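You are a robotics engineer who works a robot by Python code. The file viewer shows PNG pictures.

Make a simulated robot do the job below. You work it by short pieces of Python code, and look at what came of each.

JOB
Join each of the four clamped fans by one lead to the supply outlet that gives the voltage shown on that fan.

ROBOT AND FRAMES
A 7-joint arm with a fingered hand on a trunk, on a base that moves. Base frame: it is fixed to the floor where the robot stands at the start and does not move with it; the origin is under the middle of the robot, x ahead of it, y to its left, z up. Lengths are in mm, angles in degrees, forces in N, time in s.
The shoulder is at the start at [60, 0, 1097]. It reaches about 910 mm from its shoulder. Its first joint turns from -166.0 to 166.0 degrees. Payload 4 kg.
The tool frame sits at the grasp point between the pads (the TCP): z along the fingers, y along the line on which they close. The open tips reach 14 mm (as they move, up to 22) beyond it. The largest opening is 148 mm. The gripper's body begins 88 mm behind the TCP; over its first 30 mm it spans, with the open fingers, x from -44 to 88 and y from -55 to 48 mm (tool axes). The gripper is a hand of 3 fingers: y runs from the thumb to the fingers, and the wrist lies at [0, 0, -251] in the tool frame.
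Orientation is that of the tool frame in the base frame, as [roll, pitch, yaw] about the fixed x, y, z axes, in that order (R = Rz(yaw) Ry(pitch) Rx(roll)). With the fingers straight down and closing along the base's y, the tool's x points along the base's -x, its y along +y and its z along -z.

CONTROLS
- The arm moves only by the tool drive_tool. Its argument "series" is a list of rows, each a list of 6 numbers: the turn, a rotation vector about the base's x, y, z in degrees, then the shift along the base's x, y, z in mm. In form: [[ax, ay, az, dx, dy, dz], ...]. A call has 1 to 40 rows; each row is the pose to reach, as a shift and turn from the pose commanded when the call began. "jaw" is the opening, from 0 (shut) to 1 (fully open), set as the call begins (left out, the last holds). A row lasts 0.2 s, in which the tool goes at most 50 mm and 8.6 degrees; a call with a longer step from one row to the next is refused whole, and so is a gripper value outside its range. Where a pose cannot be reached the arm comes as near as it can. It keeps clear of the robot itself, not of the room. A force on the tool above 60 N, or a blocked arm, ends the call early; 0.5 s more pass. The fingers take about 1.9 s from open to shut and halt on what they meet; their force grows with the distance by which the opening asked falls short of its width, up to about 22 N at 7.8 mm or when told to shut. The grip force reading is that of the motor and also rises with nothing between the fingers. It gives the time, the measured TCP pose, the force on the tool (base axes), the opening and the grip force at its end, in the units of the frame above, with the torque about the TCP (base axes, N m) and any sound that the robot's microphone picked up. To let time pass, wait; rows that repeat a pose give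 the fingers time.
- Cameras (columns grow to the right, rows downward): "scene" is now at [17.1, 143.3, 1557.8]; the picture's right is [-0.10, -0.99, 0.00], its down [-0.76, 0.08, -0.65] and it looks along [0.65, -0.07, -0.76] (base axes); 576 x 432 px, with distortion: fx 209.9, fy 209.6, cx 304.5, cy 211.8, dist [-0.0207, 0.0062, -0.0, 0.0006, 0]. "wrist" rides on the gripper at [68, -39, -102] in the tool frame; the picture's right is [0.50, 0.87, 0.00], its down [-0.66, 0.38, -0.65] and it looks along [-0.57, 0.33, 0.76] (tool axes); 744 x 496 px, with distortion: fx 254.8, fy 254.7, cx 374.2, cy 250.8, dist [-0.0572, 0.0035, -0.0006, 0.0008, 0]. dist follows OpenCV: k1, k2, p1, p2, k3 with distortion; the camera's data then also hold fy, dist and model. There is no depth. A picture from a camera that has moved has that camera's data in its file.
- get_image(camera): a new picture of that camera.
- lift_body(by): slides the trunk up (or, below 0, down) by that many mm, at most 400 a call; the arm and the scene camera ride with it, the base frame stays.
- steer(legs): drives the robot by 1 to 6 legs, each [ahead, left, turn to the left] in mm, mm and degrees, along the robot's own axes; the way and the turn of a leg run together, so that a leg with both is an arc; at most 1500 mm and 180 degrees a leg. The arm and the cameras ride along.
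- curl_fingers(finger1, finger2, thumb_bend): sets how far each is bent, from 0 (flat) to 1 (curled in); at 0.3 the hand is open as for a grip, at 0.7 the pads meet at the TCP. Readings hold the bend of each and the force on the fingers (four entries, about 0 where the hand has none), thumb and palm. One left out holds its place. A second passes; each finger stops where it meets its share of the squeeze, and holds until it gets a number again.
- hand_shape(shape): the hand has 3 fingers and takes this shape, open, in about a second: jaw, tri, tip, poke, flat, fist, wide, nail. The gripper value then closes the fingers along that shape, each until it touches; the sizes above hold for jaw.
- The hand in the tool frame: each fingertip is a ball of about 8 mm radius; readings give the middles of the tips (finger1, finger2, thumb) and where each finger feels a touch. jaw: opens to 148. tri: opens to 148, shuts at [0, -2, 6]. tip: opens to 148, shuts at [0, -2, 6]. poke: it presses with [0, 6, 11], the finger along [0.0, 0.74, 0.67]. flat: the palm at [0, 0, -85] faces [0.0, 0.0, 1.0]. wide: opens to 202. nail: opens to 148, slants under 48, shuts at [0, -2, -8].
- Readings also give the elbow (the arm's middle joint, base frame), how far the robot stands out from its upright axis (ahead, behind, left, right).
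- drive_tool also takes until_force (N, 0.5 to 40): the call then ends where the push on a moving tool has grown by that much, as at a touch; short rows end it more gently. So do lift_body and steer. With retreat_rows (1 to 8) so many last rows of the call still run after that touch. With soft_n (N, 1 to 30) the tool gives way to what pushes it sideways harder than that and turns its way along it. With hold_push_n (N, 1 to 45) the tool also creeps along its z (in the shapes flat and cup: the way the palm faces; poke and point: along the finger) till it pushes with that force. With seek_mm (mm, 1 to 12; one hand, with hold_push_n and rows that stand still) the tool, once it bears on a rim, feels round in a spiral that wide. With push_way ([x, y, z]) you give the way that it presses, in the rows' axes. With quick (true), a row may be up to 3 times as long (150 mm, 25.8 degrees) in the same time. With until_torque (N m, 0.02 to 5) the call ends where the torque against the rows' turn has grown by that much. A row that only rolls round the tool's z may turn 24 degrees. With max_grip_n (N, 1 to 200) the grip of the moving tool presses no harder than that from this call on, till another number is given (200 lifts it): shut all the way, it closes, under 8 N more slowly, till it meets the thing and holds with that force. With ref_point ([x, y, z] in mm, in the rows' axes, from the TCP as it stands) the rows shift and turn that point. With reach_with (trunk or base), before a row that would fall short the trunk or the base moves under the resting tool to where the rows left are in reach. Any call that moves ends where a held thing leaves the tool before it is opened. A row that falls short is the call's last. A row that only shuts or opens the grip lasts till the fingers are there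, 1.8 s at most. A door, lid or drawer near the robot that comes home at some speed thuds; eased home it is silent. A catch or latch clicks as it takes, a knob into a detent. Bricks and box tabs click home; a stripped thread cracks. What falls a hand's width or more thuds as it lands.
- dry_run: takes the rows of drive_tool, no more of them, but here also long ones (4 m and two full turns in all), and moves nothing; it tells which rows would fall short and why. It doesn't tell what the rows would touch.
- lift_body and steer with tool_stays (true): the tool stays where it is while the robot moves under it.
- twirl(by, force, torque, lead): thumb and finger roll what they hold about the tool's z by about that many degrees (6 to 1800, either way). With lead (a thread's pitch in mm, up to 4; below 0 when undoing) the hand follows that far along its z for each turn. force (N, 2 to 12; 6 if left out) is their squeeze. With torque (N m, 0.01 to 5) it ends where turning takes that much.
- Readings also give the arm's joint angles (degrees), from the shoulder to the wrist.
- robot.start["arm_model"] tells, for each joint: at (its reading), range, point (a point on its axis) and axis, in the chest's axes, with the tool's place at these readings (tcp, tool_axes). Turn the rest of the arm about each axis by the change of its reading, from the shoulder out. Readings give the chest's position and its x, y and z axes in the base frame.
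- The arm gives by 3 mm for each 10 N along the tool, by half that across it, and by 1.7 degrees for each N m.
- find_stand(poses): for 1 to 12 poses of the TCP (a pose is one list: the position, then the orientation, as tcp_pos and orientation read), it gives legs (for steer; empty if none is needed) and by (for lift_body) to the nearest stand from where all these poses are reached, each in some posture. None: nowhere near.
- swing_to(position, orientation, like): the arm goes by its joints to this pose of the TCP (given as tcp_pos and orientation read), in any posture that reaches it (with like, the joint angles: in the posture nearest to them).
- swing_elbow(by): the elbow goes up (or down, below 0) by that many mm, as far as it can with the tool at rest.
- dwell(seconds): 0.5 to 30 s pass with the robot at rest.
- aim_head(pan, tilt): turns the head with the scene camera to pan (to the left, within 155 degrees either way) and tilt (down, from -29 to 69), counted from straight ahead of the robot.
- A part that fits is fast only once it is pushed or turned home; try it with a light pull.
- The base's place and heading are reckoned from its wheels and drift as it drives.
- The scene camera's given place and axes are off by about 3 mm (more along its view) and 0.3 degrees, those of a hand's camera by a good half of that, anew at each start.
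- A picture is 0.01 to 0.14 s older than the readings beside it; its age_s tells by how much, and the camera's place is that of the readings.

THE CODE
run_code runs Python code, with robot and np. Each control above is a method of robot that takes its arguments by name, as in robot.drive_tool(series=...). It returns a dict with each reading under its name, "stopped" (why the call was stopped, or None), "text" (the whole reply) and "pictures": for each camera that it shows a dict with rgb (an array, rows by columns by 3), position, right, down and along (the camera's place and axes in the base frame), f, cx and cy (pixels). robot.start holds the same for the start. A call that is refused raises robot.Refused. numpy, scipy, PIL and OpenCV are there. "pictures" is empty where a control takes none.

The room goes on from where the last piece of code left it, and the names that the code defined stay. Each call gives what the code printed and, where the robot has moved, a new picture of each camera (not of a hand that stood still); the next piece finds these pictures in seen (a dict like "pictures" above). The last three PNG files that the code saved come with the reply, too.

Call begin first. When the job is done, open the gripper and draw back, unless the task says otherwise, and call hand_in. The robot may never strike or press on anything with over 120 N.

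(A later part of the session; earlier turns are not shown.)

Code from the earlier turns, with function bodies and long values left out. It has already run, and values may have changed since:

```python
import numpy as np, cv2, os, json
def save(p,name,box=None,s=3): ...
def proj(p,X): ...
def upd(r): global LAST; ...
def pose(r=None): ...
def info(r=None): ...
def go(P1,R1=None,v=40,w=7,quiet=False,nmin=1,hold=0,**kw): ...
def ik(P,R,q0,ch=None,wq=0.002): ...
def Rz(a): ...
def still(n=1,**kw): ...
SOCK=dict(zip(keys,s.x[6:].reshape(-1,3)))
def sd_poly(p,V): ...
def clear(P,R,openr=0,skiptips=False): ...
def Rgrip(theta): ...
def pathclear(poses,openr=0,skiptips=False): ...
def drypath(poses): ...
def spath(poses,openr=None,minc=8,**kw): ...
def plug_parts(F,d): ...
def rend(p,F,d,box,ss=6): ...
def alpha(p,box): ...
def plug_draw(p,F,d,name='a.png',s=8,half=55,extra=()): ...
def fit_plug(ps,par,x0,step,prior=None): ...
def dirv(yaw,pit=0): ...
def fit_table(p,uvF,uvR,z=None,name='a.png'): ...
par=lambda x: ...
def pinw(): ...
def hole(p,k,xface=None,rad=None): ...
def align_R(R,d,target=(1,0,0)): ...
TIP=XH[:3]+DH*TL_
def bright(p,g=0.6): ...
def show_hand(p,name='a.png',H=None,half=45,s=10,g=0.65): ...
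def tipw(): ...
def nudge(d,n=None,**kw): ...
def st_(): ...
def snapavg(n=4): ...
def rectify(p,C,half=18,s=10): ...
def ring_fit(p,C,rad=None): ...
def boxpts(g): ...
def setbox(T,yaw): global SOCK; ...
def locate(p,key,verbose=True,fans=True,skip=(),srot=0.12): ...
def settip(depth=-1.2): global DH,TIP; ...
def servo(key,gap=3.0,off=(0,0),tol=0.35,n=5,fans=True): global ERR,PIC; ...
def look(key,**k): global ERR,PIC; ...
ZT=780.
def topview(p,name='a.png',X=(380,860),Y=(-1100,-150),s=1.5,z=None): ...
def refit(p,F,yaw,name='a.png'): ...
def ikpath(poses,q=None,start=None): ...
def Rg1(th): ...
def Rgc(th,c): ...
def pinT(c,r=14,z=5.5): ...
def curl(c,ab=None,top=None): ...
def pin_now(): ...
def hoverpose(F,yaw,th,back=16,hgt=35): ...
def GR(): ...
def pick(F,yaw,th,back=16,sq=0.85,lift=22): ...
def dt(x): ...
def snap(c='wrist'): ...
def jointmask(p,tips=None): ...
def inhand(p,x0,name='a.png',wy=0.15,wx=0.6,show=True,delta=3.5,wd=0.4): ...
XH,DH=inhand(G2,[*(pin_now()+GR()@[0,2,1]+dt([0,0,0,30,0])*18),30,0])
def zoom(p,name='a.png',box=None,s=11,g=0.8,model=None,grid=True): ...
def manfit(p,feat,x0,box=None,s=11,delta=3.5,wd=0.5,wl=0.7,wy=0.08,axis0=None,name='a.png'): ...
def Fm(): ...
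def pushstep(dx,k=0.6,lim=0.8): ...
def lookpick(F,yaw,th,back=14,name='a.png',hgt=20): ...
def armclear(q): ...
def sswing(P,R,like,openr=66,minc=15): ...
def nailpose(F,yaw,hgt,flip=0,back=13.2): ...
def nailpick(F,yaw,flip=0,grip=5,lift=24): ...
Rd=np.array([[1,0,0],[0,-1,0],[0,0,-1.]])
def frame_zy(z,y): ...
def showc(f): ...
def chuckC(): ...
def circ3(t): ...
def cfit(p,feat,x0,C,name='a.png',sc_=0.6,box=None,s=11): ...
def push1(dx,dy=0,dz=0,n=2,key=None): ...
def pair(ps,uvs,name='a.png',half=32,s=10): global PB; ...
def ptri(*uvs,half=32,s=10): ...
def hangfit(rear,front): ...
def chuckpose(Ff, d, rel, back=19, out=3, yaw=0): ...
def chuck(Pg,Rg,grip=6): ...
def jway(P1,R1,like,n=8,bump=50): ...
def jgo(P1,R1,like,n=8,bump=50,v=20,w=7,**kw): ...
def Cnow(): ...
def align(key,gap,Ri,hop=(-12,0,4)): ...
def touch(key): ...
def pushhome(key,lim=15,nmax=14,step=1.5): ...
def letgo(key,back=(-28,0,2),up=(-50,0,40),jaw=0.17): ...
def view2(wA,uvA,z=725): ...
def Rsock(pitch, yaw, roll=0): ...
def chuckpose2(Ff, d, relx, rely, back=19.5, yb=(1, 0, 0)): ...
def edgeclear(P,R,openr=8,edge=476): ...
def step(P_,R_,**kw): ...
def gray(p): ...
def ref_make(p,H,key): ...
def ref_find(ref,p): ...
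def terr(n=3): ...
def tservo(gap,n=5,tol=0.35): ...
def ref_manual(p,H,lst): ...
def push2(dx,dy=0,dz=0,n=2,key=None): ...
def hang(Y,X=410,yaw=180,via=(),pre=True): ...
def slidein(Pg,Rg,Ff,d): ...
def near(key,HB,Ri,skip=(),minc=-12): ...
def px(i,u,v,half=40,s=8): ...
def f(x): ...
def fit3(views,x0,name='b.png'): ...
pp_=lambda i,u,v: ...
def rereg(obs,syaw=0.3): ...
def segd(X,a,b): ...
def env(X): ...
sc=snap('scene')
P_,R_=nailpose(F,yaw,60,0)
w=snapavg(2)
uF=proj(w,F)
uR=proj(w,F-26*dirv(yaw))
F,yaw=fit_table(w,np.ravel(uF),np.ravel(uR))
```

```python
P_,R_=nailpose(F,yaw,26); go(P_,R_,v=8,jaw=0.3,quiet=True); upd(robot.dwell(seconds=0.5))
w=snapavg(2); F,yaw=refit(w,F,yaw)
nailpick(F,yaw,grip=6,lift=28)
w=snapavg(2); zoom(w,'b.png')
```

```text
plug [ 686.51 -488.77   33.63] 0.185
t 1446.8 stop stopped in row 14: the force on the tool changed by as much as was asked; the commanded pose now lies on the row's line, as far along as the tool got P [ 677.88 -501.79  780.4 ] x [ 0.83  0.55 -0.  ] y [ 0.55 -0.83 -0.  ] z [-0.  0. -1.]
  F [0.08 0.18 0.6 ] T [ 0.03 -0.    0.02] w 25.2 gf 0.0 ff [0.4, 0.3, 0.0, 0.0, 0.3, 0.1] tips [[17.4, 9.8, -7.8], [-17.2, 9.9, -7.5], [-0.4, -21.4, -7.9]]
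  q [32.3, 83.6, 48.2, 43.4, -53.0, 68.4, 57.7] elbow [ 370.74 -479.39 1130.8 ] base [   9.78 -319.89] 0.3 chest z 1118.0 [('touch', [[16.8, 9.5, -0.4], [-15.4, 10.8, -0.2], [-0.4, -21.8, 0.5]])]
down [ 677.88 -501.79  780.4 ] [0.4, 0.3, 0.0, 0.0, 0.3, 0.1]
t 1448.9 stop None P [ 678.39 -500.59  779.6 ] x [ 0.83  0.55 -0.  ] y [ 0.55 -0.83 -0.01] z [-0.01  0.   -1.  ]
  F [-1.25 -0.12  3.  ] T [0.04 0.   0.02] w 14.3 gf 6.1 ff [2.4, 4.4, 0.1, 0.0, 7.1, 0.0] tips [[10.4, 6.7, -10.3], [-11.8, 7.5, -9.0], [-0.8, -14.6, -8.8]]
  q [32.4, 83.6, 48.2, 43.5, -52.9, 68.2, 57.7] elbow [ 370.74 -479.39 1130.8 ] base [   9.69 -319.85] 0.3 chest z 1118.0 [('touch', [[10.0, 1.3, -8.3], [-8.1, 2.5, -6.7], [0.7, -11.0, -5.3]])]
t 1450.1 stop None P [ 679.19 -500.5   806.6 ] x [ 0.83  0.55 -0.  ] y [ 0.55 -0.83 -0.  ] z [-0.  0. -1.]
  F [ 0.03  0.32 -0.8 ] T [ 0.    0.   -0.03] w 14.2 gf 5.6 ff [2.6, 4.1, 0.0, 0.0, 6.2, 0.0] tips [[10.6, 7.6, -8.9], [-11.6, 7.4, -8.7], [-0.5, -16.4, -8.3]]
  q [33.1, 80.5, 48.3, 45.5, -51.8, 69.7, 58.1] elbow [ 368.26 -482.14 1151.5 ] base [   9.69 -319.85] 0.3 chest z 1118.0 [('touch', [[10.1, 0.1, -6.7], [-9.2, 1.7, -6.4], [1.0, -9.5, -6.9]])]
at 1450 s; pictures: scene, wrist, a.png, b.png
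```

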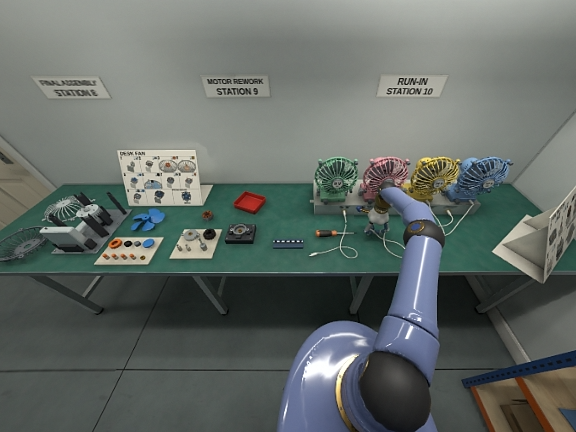

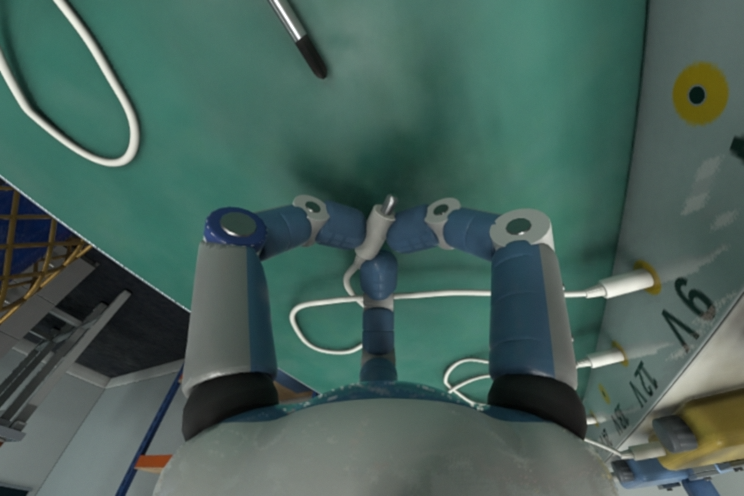

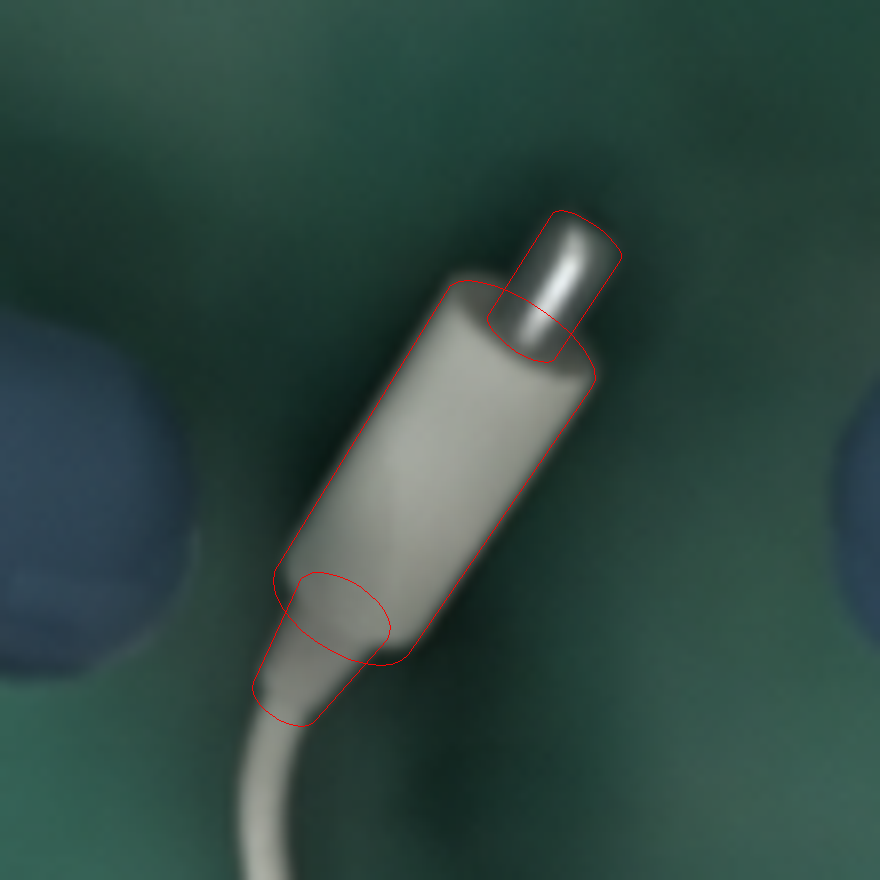

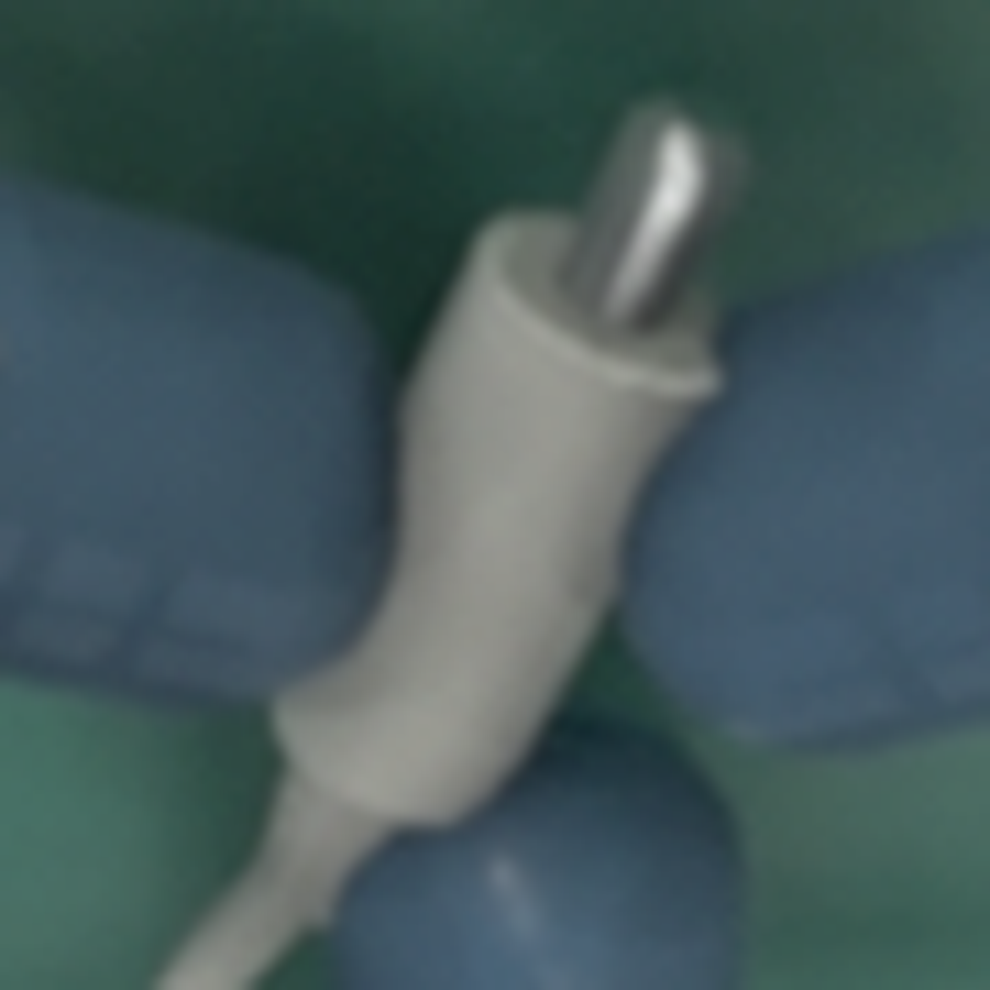

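```python
spath([(np.array([625,-470,830.]),Rz(90)@Rd),(np.array([545,-465,830.]),Rz(145)@Rd)],v=8,w=5,minc=3,quiet=True)
wA=hang(-490,X=412,yaw=180)
save(wA,'a.png',s=2)
sc=snap('scene'); save(sc,'b.png',box=(290,180,450,320),s=6)
```

```text
clear {'bench': 14.7, 'guard': 49.4, 'driver': 45.6}
clear {'bench': 12.1}
t 1459.8 stop None P [ 410.92 -490.98  771.3 ] x [-1.   -0.01 -0.  ] y [-0.01  1.   -0.01] z [ 0.   -0.01 -1.  ]
  F [ 0.08  0.18 -0.2 ] T [-0.02  0.01  0.02] w 14.9 gf 5.5 ff [2.8, 3.5, 0.0, 0.0, 5.6, 0.0] tips [[11.8, 6.1, -8.6], [-12.6, 7.2, -8.8], [-0.1, -15.3, -9.3]]
  q [73.6, 68.6, 56.9, 120.5, -86.2, 51.7, -51.2] elbow [ 192.24 -622.1  1221.9 ] base [   9.69 -319.85] 0.3 chest z 1119.7 [('touch', [[11.1, 0.5, -6.9], [-9.9, 1.2, -7.7], [0.7, -9.8, -6.7]])]
at 1466 s; pictures: scene, wrist, a.png, b.png
```

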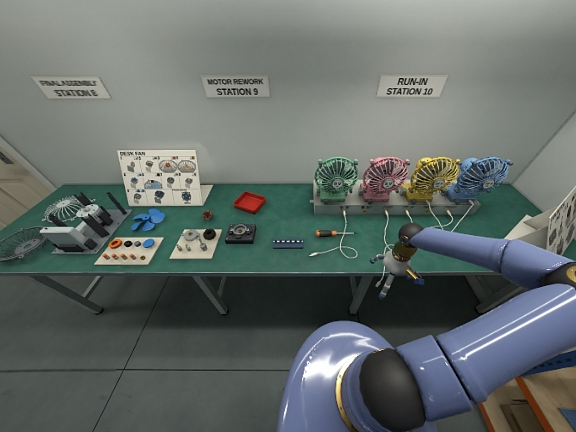

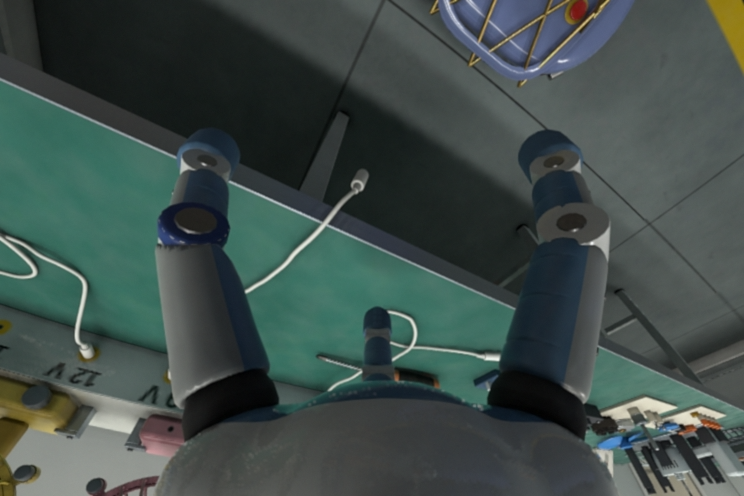

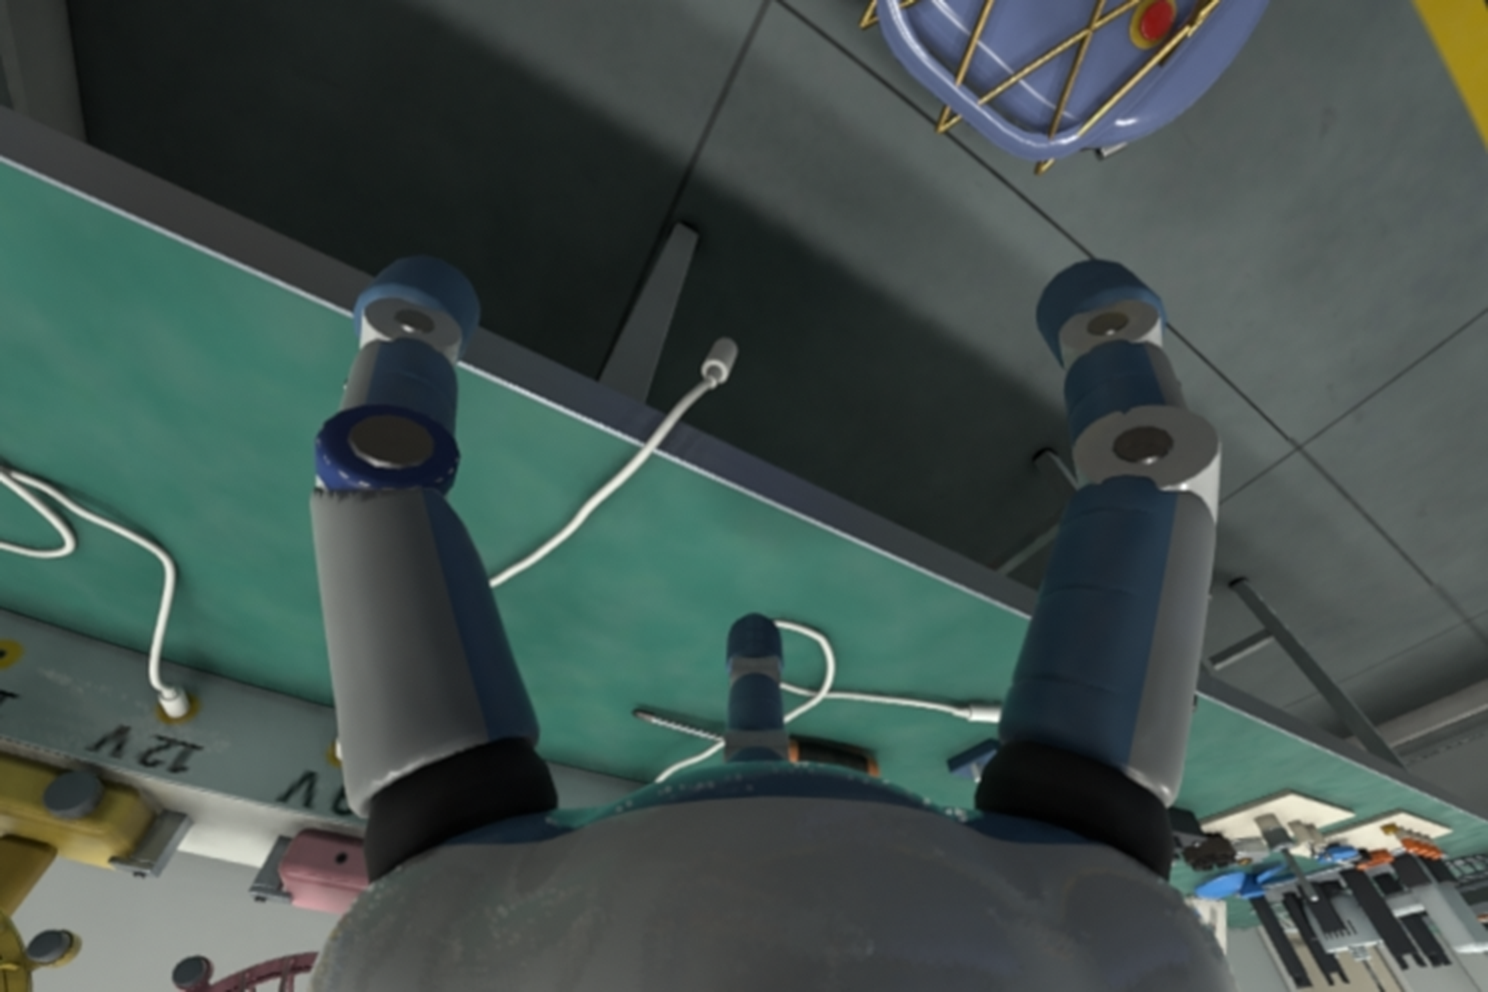

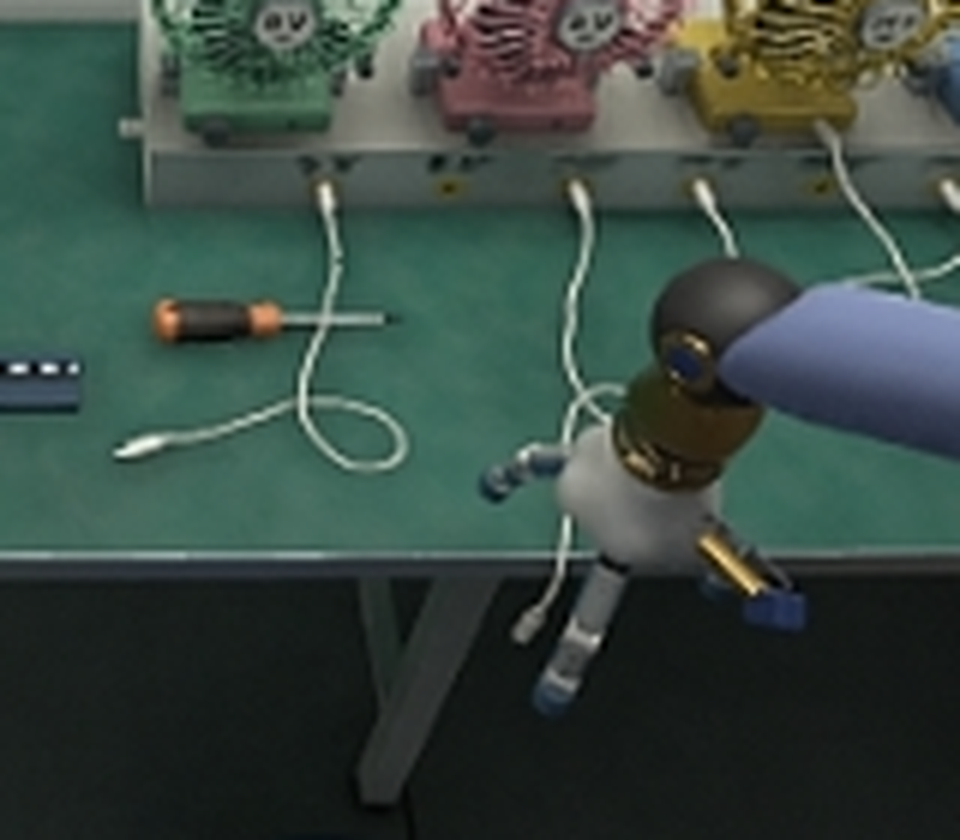

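```python
upd(robot.dwell(seconds=1.5)); wA=snapavg(3)
wB=view2(wA,(359,182),z=722); info()
```

```text
clear {'bench': 31.3}
t 1472.9 stop None P [ 415.09 -481.46  814.7 ] x [0.01 1.   0.  ] y [ 1.   -0.01  0.  ] z [ 0.  0. -1.]
  F [ 0.39  0.16 -1.  ] T [0.   0.01 0.  ] w 74.0 gf 0.2 ff [0.0, 0.0, 0.1, 0.1, 0.1, 0.1] tips [[39.0, 22.0, 6.2], [-37.5, 22.4, 5.1], [-0.3, -44.6, 5.1]]
  q [69.5, 56.0, 53.8, 122.3, -72.4, 44.6, 34.6] elbow [ 200.75 -583.55 1289.6 ] base [   9.69 -319.85] 0.3 chest z 1117.6 []
at 1473 s; pictures: scene, wrist, a.png
```

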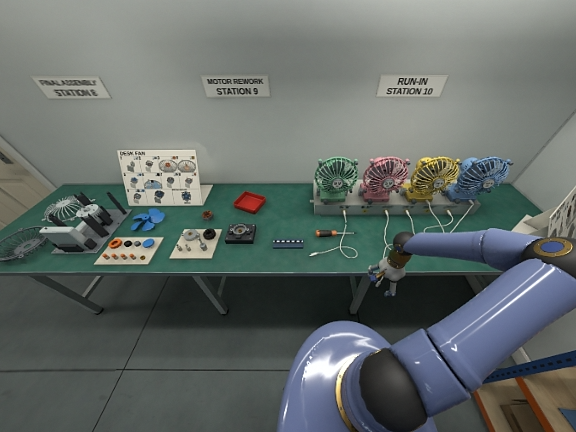

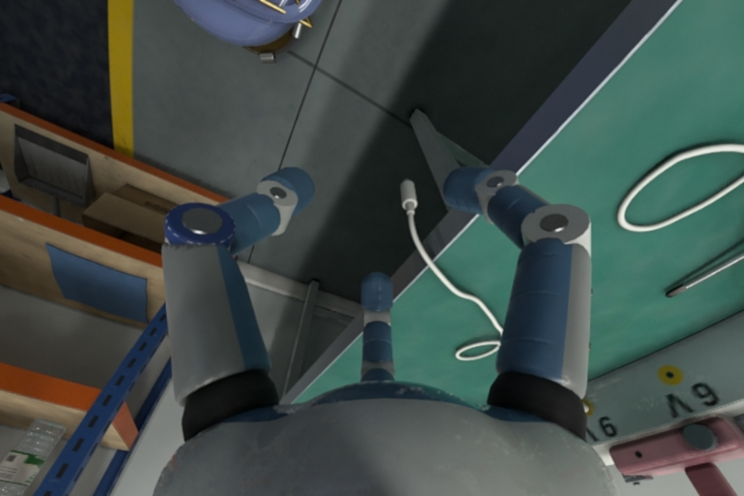

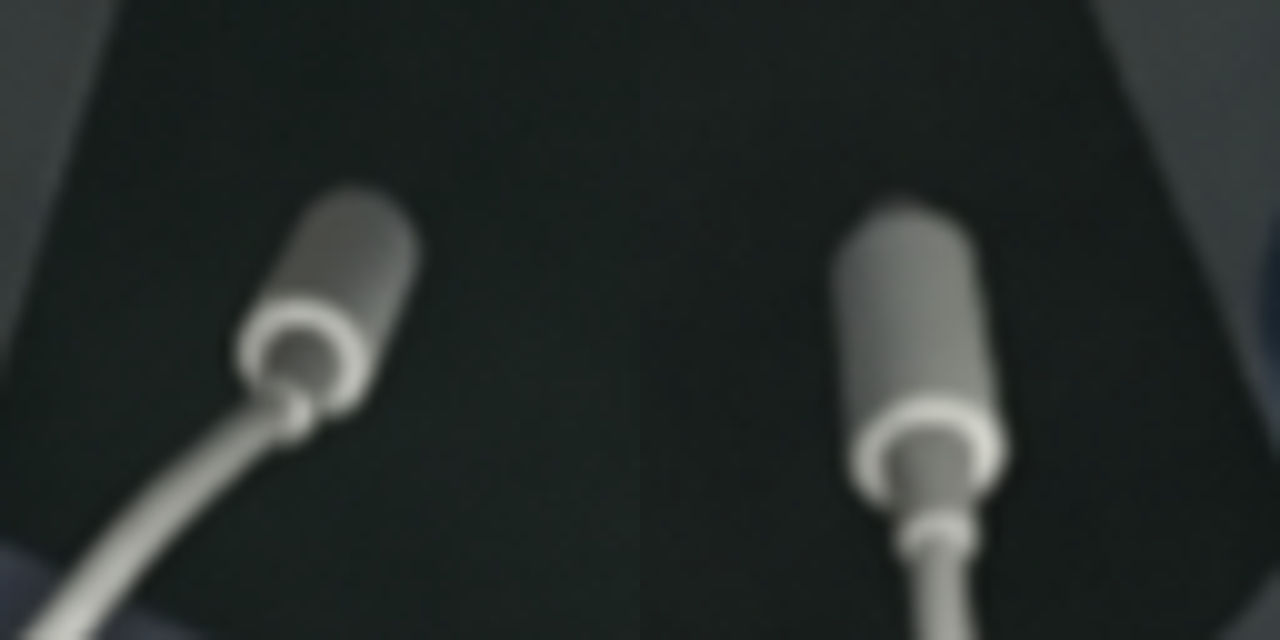

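```python
Ff,d=hangfit([(305,357),(929,458)],[(357,244),(903,265)])
plug_draw(wB,Ff,d,'b.png')
for ry in (13,17,22):
    Pg,Rg=chuckpose2(Ff,d,2,ry,back=20); print(ry,Pg.round(1),Rg[:,2].round(2),edgeclear(Pg,Rg),edgeclear(Pg,Rg,14))
    WW=[(np.array([Pg[0]-30,Pg[1],800]),Rg),(Pg+np.array([-25,0,0]),Rg),(Pg,Rg)]
    print(drypath(WW)); ikpath(WW)
```

```text
rear [ 450.85 -490.23  740.92] [0.32 0.32] [0.18 0.18] L 26.71549758547928 d [-0.06  0.14 -0.99] ang 8.462546229310233
13 [ 449.9 -489.9  740.1] [ 0.17  0.1  -0.98] (-1.1, array([-43.,  25., -43.,  10.])) (-2.1, array([-43.,  25., -34.,   9.]))
every row is in reach
[ 419.85 -489.93  800.  ] [ 78.  58.  53. 125. -80.  32.  34.] 0.0 elbow [ 166. -607. 1275.]
[ 424.85 -489.93  740.13] [ 73.  67.  46. 121. -92.  31.  41.] 0.0 elbow [ 191. -620. 1227.]
[ 449.85 -489.93  740.13] [ 71.  68.  48. 117. -88.  32.  38.] 0.0 elbow [ 204. -617. 1219.]
17 [ 449.5 -489.9  740.1] [ 0.24  0.1  -0.97] (2.4, array([ 40.,  23., -33.,   9.])) (0.2, array([ 38.,  22., -13.,   8.]))
every row is in reach
[ 419.47 -489.92  800.  ] [ 80.  58.  53. 128. -89.  29.  40.] 0.0 elbow [ 154. -610. 1276.]
[ 424.47 -489.92  740.08] [  77.   68.   48.  124. -103.   30.   49.] 0.0 elbow [ 173. -629. 1219.]
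[ 449.47 -489.92  740.08] [ 74.  70.  49. 120. -98.  31.  45.] 0.0 elbow [ 189. -625. 1213.]
22 [ 449.  -489.9  740. ] [ 0.32  0.09 -0.94] (4.6, array([ 34.,  19., -13.,   8.])) (2.2, array([ 38.,  22., -13.,   8.]))
every row is in reach
[ 419.01 -489.91  800.  ] [  86.   63.   57.  131. -102.   31.   48.] 0.0 elbow [ 123. -629. 1251.]
[ 424.01 -489.91  739.97] [  84.   74.   52.  127. -115.   33.   53.] 0.0 elbow [ 135. -647. 1188.]
[ 449.01 -489.91  739.97] [  81.   75.   53.  123. -111.   33.   51.] 0.0 elbow [ 156. -643. 1185.]
at 1473 s; pictures: scene, wrist, b.png
```

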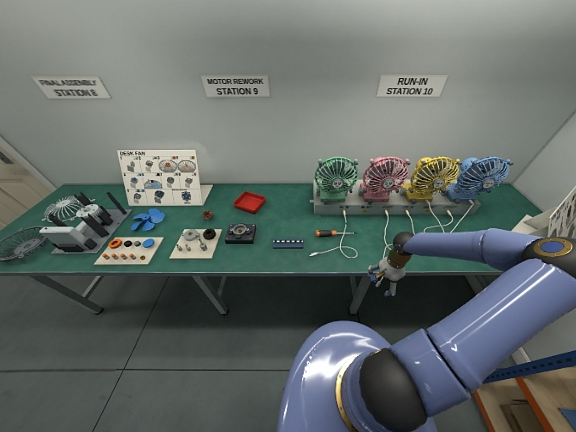

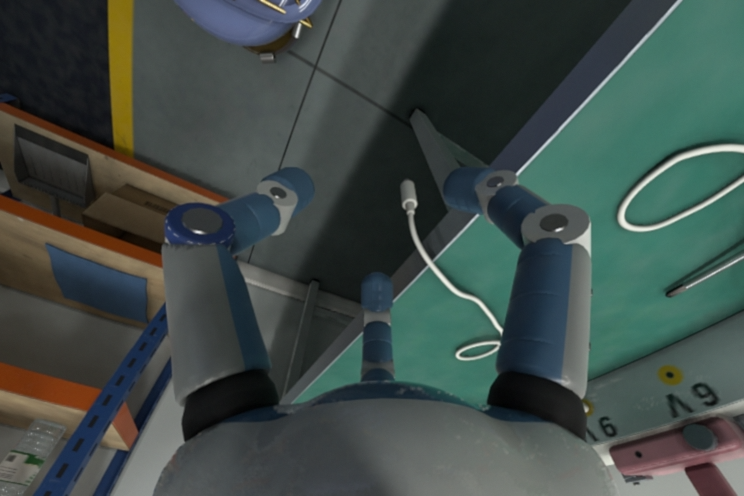

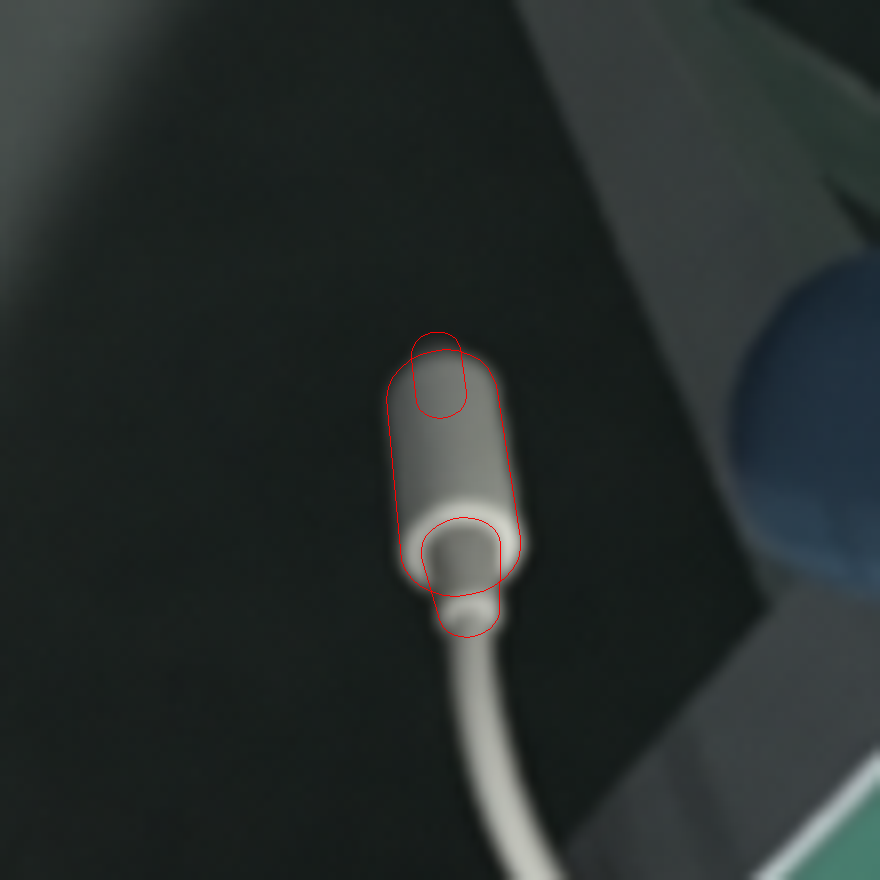

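```python
for pt in (2,4,7,10):
    for yw in (0,6):
        Rr_=Rsock(pt,yw); print(pt,yw,clear(SOCK['G']+np.array([9,0,0])-Rr_@np.array([0,-2,34.]),Rr_))
Pg,Rg=chuckpose2(Ff,d,2,24,back=20); print(Pg,edgeclear(Pg,Rg))
still(3,jaw=0.25)
step([Pg[0]-32,Pg[1],800],Rg,v=8,w=3)
step(Pg+np.array([-26,0,0]),Rg,v=6,w=3)
upd(robot.dwell(seconds=0.7)); wC=snapavg(3); plug_draw(wC,Ff,d,'b.png')
```

```text
2 0 {'bench': 48.8, 'box': -2.8, 'guard': 20.7, 'foot': 11.0, 'driver': 29.2}
2 6 {'bench': 48.8, 'box': -3.0, 'guard': 19.7, 'foot': 10.2, 'driver': 25.1}
4 0 {'bench': 57.3, 'box': -1.7, 'guard': 18.9, 'foot': 10.5, 'driver': 34.3}
4 6 {'bench': 57.3, 'box': -2.0, 'guard': 17.8, 'foot': 10.3, 'driver': 30.9}
7 0 {'box': -0.1, 'guard': 16.1, 'foot': 9.6, 'driver': 41.7}
7 6 {'box': -0.4, 'guard': 15.0, 'foot': 9.5, 'driver': 38.6}
10 0 {'box': 1.4, 'guard': 13.2, 'foot': 8.9, 'driver': 49.2}
10 6 {'box': 1.1, 'guard': 12.1, 'foot': 8.7, 'driver': 46.4}
[ 448.82 -489.9   739.91] (5.4, array([ 34.,  19., -13.,   8.]))
[ 416.1 -490.5  798.6] [  83.   58.   51.  133. -110.   23.   57.] elbow [ 136. -617. 1274.] {} 
[ 422.7 -489.1  741.4] [  82.   71.   48.  128. -122.   28.   62.] elbow [ 144. -638. 1205.] {}
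at 1480 s; pictures: scene, wrist, b.png
```

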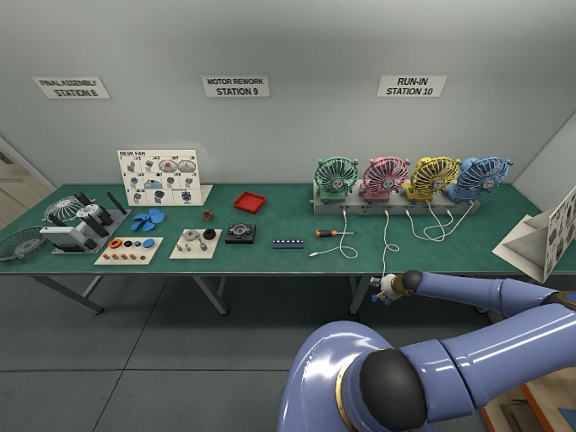

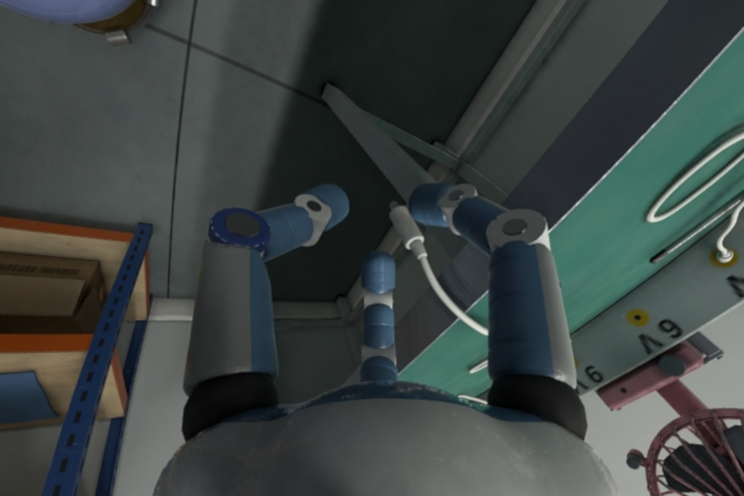

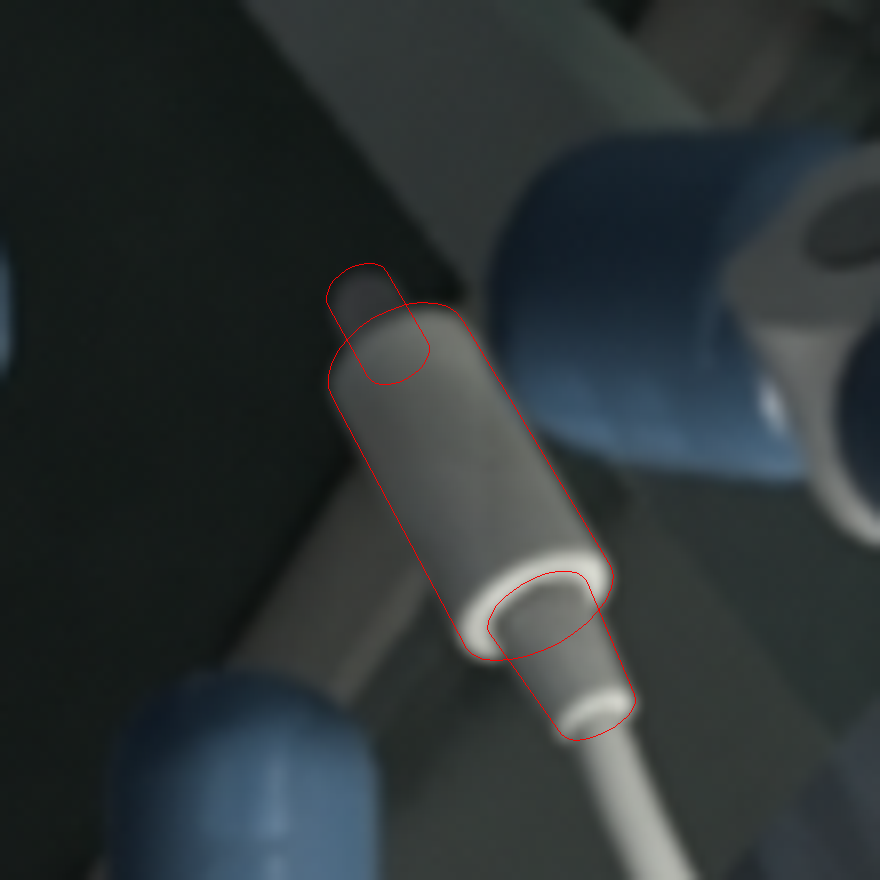

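```python
def slidein2(Pg,Rg,Ff,d,back=20,g=6):
    step(Pg,Rg,v=3,until_force=4)
    for i in range(2):
        P,R=pose(); e=R.T@(Ff-back*d-P)-np.array([0,0.3,5.5]); print('off',e.round(1))
        if np.linalg.norm(e)>1.2: nudge(R@e*0.8,n=2)
        else: break
    upd(robot.dwell(seconds=0.7))
    wD=snapavg(2); plug_draw(wD,Ff,d,'b.png')
    still(8,jaw=0,max_grip_n=g); info(); print(Cnow())
    w1=snapavg(2); zoom(w1,'a.png'); return w1
w1=slidein2(Pg,Rg,Ff,d)
```

```text
[ 448.2 -491.5  738.1] [  78.   71.   48.  124. -118.   28.   61.] elbow [ 170. -634. 1206.] {} 
off [ 1.8  0.6 -1.4]
off [ 0.1 -1.1  0.3]
t 1486.0 stop None P [ 449.03 -490.06  740.3 ] x [0.01 1.   0.09] y [ 0.94 -0.04  0.35] z [ 0.35  0.08 -0.93]
  F [0.45 0.03 0.4 ] T [-0.01  0.    0.02] w 9.1 gf 6.3 ff [5.9, 5.4, 0.0, 0.0, 4.6, 0.0] tips [[10.5, 6.1, 5.2], [-11.6, 5.6, 6.7], [-0.7, -10.0, 5.1]]
  q [77.5, 70.8, 48.0, 124.1, -118.3, 27.9, 61.0] elbow [ 166.62 -634.76 1207.1 ] base [   9.69 -319.85] 0.3 chest z 1117.9 [('touch', [[6.4, 3.8, 4.7], [-4.9, 3.4, 4.7], [-0.7, -4.4, 7.7]])]
[-0.46  1.78  5.67]
at 1486 s; pictures: scene, wrist, b.png, a.png
```

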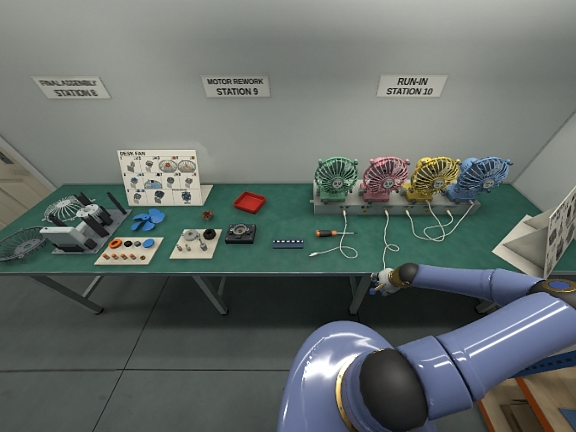

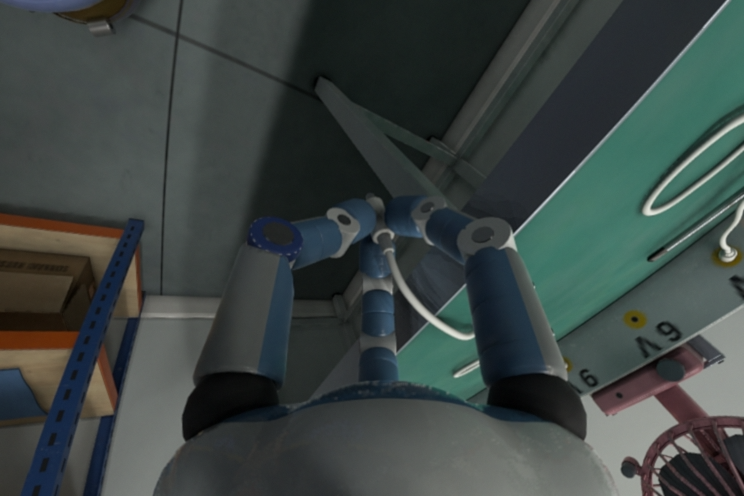

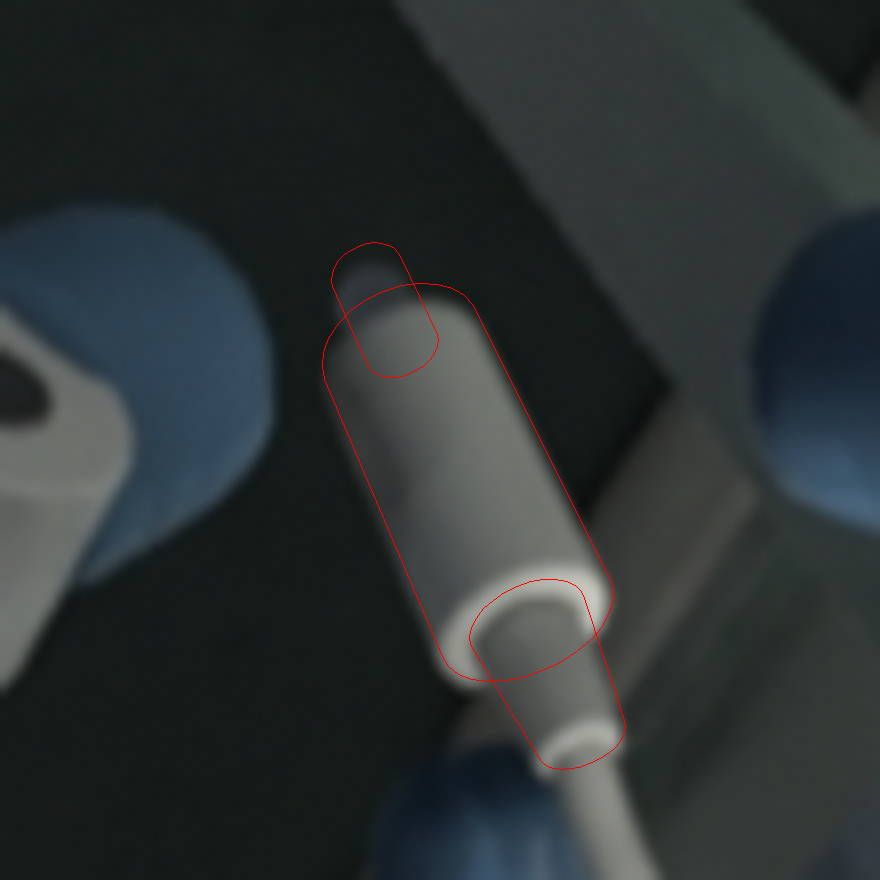

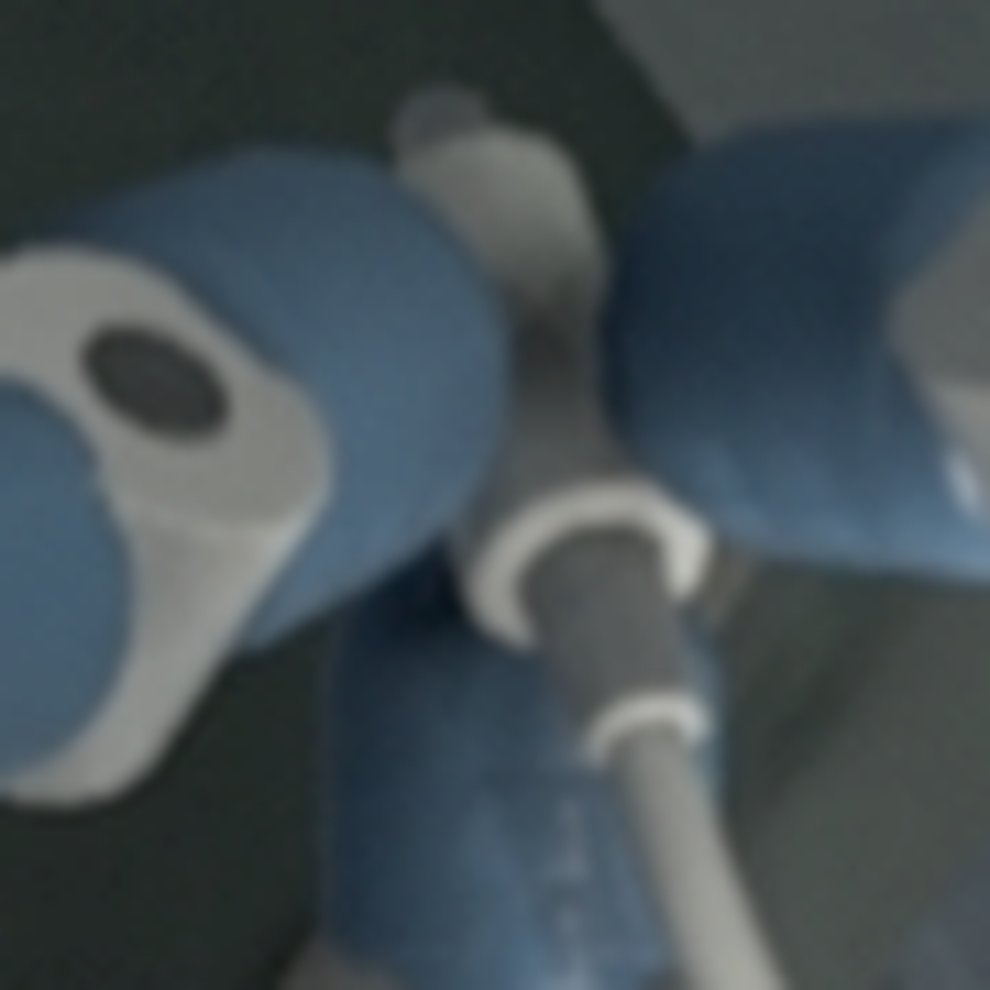

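```python
XH=cfit(w1,{'front':[(410,160),(450,135),(500,126),(545,135),(575,160)],'rear':[(465,595),(480,545),(530,497),(610,478),(712,555),(500,640)],'relc':[(645,738)],'nose':[(393,125),(410,95),(445,83),(480,97)]},[1,-3,25,16,3],Cnow()); settip(0); print(TIP,DH)
P,R=pose()
step(P+np.array([-18,0,15]),R,v=6)
step([432,-490,830],R,v=10)
step([460,-485,885],Rz(90)@Rd,v=12,w=4)
info(); print(Cnow())
Ri=Rsock(6,0); P1=np.array([640,-400,920.])
W=jway(P1,Ri,[61,75,58,125,-8,-60,115],8,20)
for P_,R_ in W: print(P_.round(),'y',R_[:,1].round(2),'z',R_[:,2].round(2),clear(P_,R_))
print(drypath(W)); print(ik(P1,Ri,np.array([61,75,58,125,-8,-60,115.]))[:2])
```

```text
fit [ 1.11 -3.69 25.45 16.05  2.88] sd [0.3  0.19 0.59 0.37 0.4 ] rms 1.04 axis res [0.54 0.22] world d [ 0.08  0.14 -0.99]
[ 1.54 -6.04 33.61] [ 0.05 -0.28  0.96]
[ 429.5 -489.1  755.9] [  81.   68.   49.  128. -119.   28.   62.] elbow [ 153. -631. 1223.] {} 
[ 432.7 -489.4  830. ] [ 81.  52.  53. 132. -97.  21.  50.] elbow [ 143. -594. 1306.] {} 
[ 462.7 -486.3  884.3] [ 69.  51.  60. 113. -58.  53.  23.] elbow [ 200. -563. 1319.] {} 
t 1490.8 stop None P [ 462.69 -486.33  884.3 ] x [0. 1. 0.] y [ 1. -0.  0.] z [ 0.  0. -1.]
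  F [-0.71 -0.13  0.  ] T [-0.03  0.01  0.  ] w 7.4 gf 6.5 ff [5.9, 5.8, 0.0, 0.0, 4.6, 0.0] tips [[10.5, 6.1, 5.2], [-11.6, 5.6, 6.7], [0.4, -10.2, 5.9]]
  q [68.6, 51.0, 60.2, 113.4, -57.7, 52.6, 23.0] elbow [ 200.1  -563.16 1318.7 ] base [   9.69 -319.85] 0.3 chest z 1117.9 [('touch', [[5.7, 4.2, 4.7], [-5.1, 5.2, 5.1], [0.2, -4.3, 6.8]])]
[-0.45  1.61  5.93]
[ 497. -431.  873.] y [ 0.96 -0.27  0.1 ] z [ 0.16  0.21 -0.96] {}
[ 532. -383.  876.] y [ 0.83 -0.55  0.08] z [ 0.33  0.38 -0.87] {}
[ 565. -348.  890.] y [ 0.65 -0.76 -0.07] z [ 0.49  0.48 -0.73] {}
[ 595. -329.  907.] y [ 0.42 -0.86 -0.3 ] z [ 0.64  0.52 -0.57] {}
[ 620. -327.  922.] y [ 0.2  -0.8  -0.56] z [ 0.78  0.48 -0.41] {}
[ 638. -340.  930.] y [ 0.01 -0.61 -0.79] z [ 0.89  0.37 -0.27] {}
[ 645. -366.  930.] y [-0.09 -0.32 -0.94] z [ 0.97  0.2  -0.17] {}
[ 640. -400.  920.] y [-0.1  -0.   -0.99] z [ 0.99 -0.   -0.1 ] {}
every row is in reach
(array([ 66.63,  84.85,  54.18, 124.73, -28.17, -62.93, 123.02]), np.float64(6.233841377793482e-05))
at 1491 s; pictures: scene, wrist, a.png
```

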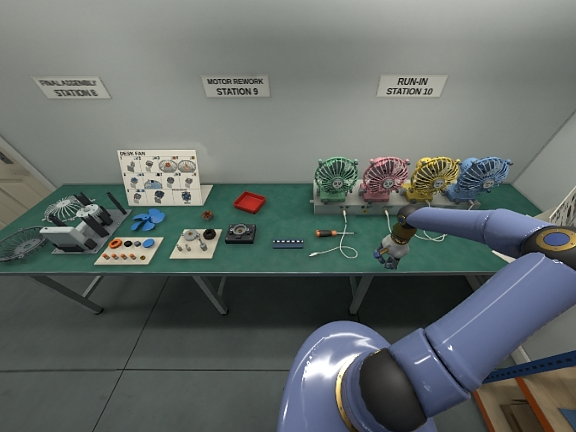

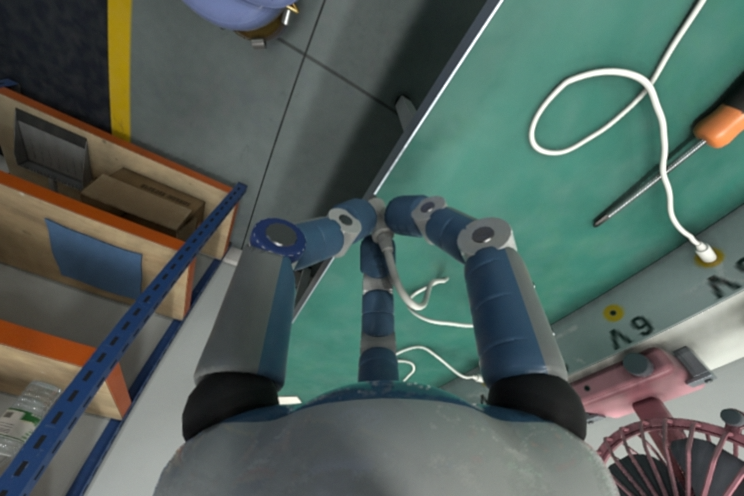

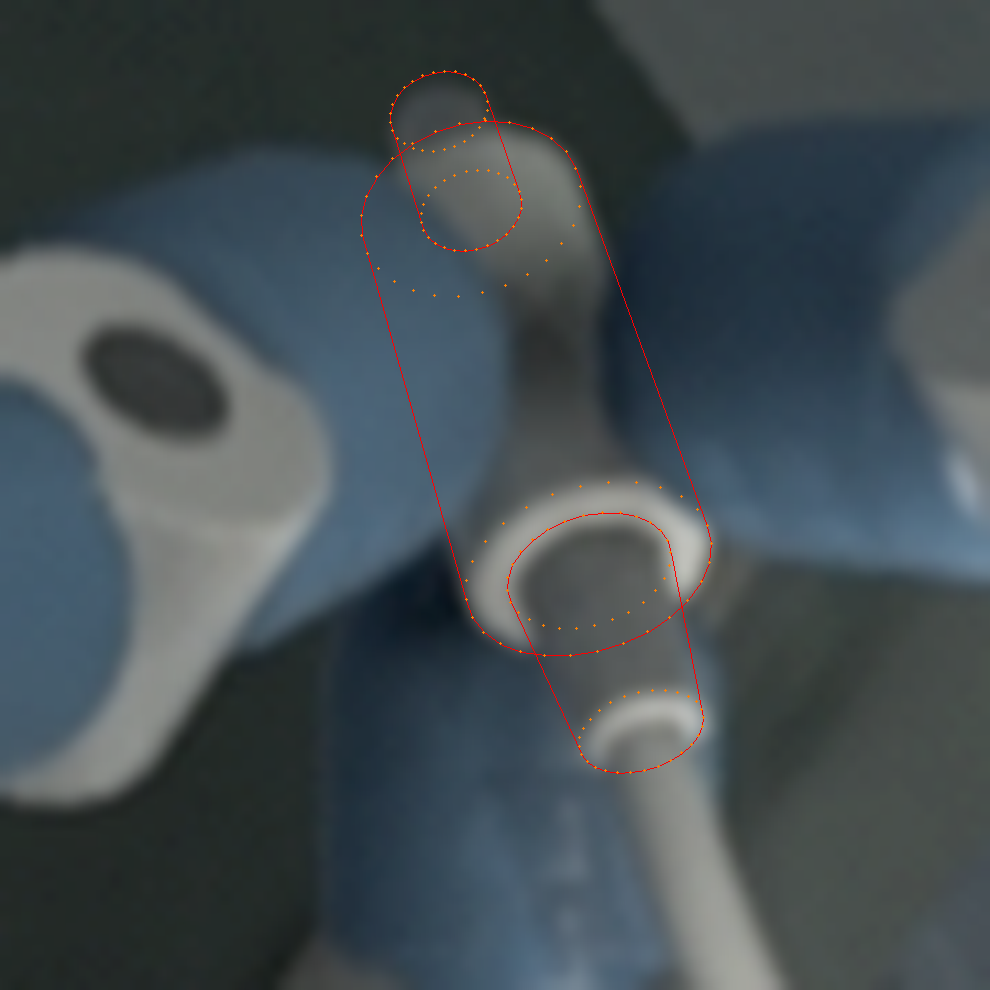

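```python
P1=np.array([650,-410,925.])
jgo(P1,Ri,[61,75,58,125,-8,-60,115],8,25,v=12,w=5)
info(); print(Cnow())
w=snapavg(3); zoom(w,'a.png',model=XH)
sc=snap('scene'); save(sc,'b.png',box=(290,160,450,300),s=6)
```

```text
clear {}
q [70.3, 65.5, 61.2, 119.7, -32.5, -1.6, 64.7] 
clear {}
q [77.3, 102.9, 67.3, 122.8, -25.0, -50.3, 99.5] 
t 1499.8 stop None P [ 650.64 -408.64  925.2 ] x [-0. -1.  0.] y [-0.11  0.   -0.99] z [ 0.99 -0.   -0.11]
  F [ 1.19  0.25 -0.4 ] T [-0.03  0.02  0.  ] w 6.9 gf 6.2 ff [6.4, 5.9, 0.0, 0.0, 3.5, 0.0] tips [[11.1, 7.4, 5.9], [-10.6, 7.1, 5.8], [0.2, -8.8, 6.2]]
  q [77.3, 102.9, 67.3, 122.8, -25.0, -50.3, 99.5] elbow [ 176.92 -629.48 1031.5 ] base [   9.69 -319.85] 0.3 chest z 1119.2 [('touch', [[5.0, 4.3, 5.8], [-4.4, 5.9, 4.0], [-0.1, -3.9, 7.2]])]
[0.31 2.89 5.97]
at 1500 s; pictures: scene, wrist, a.png, b.png
```

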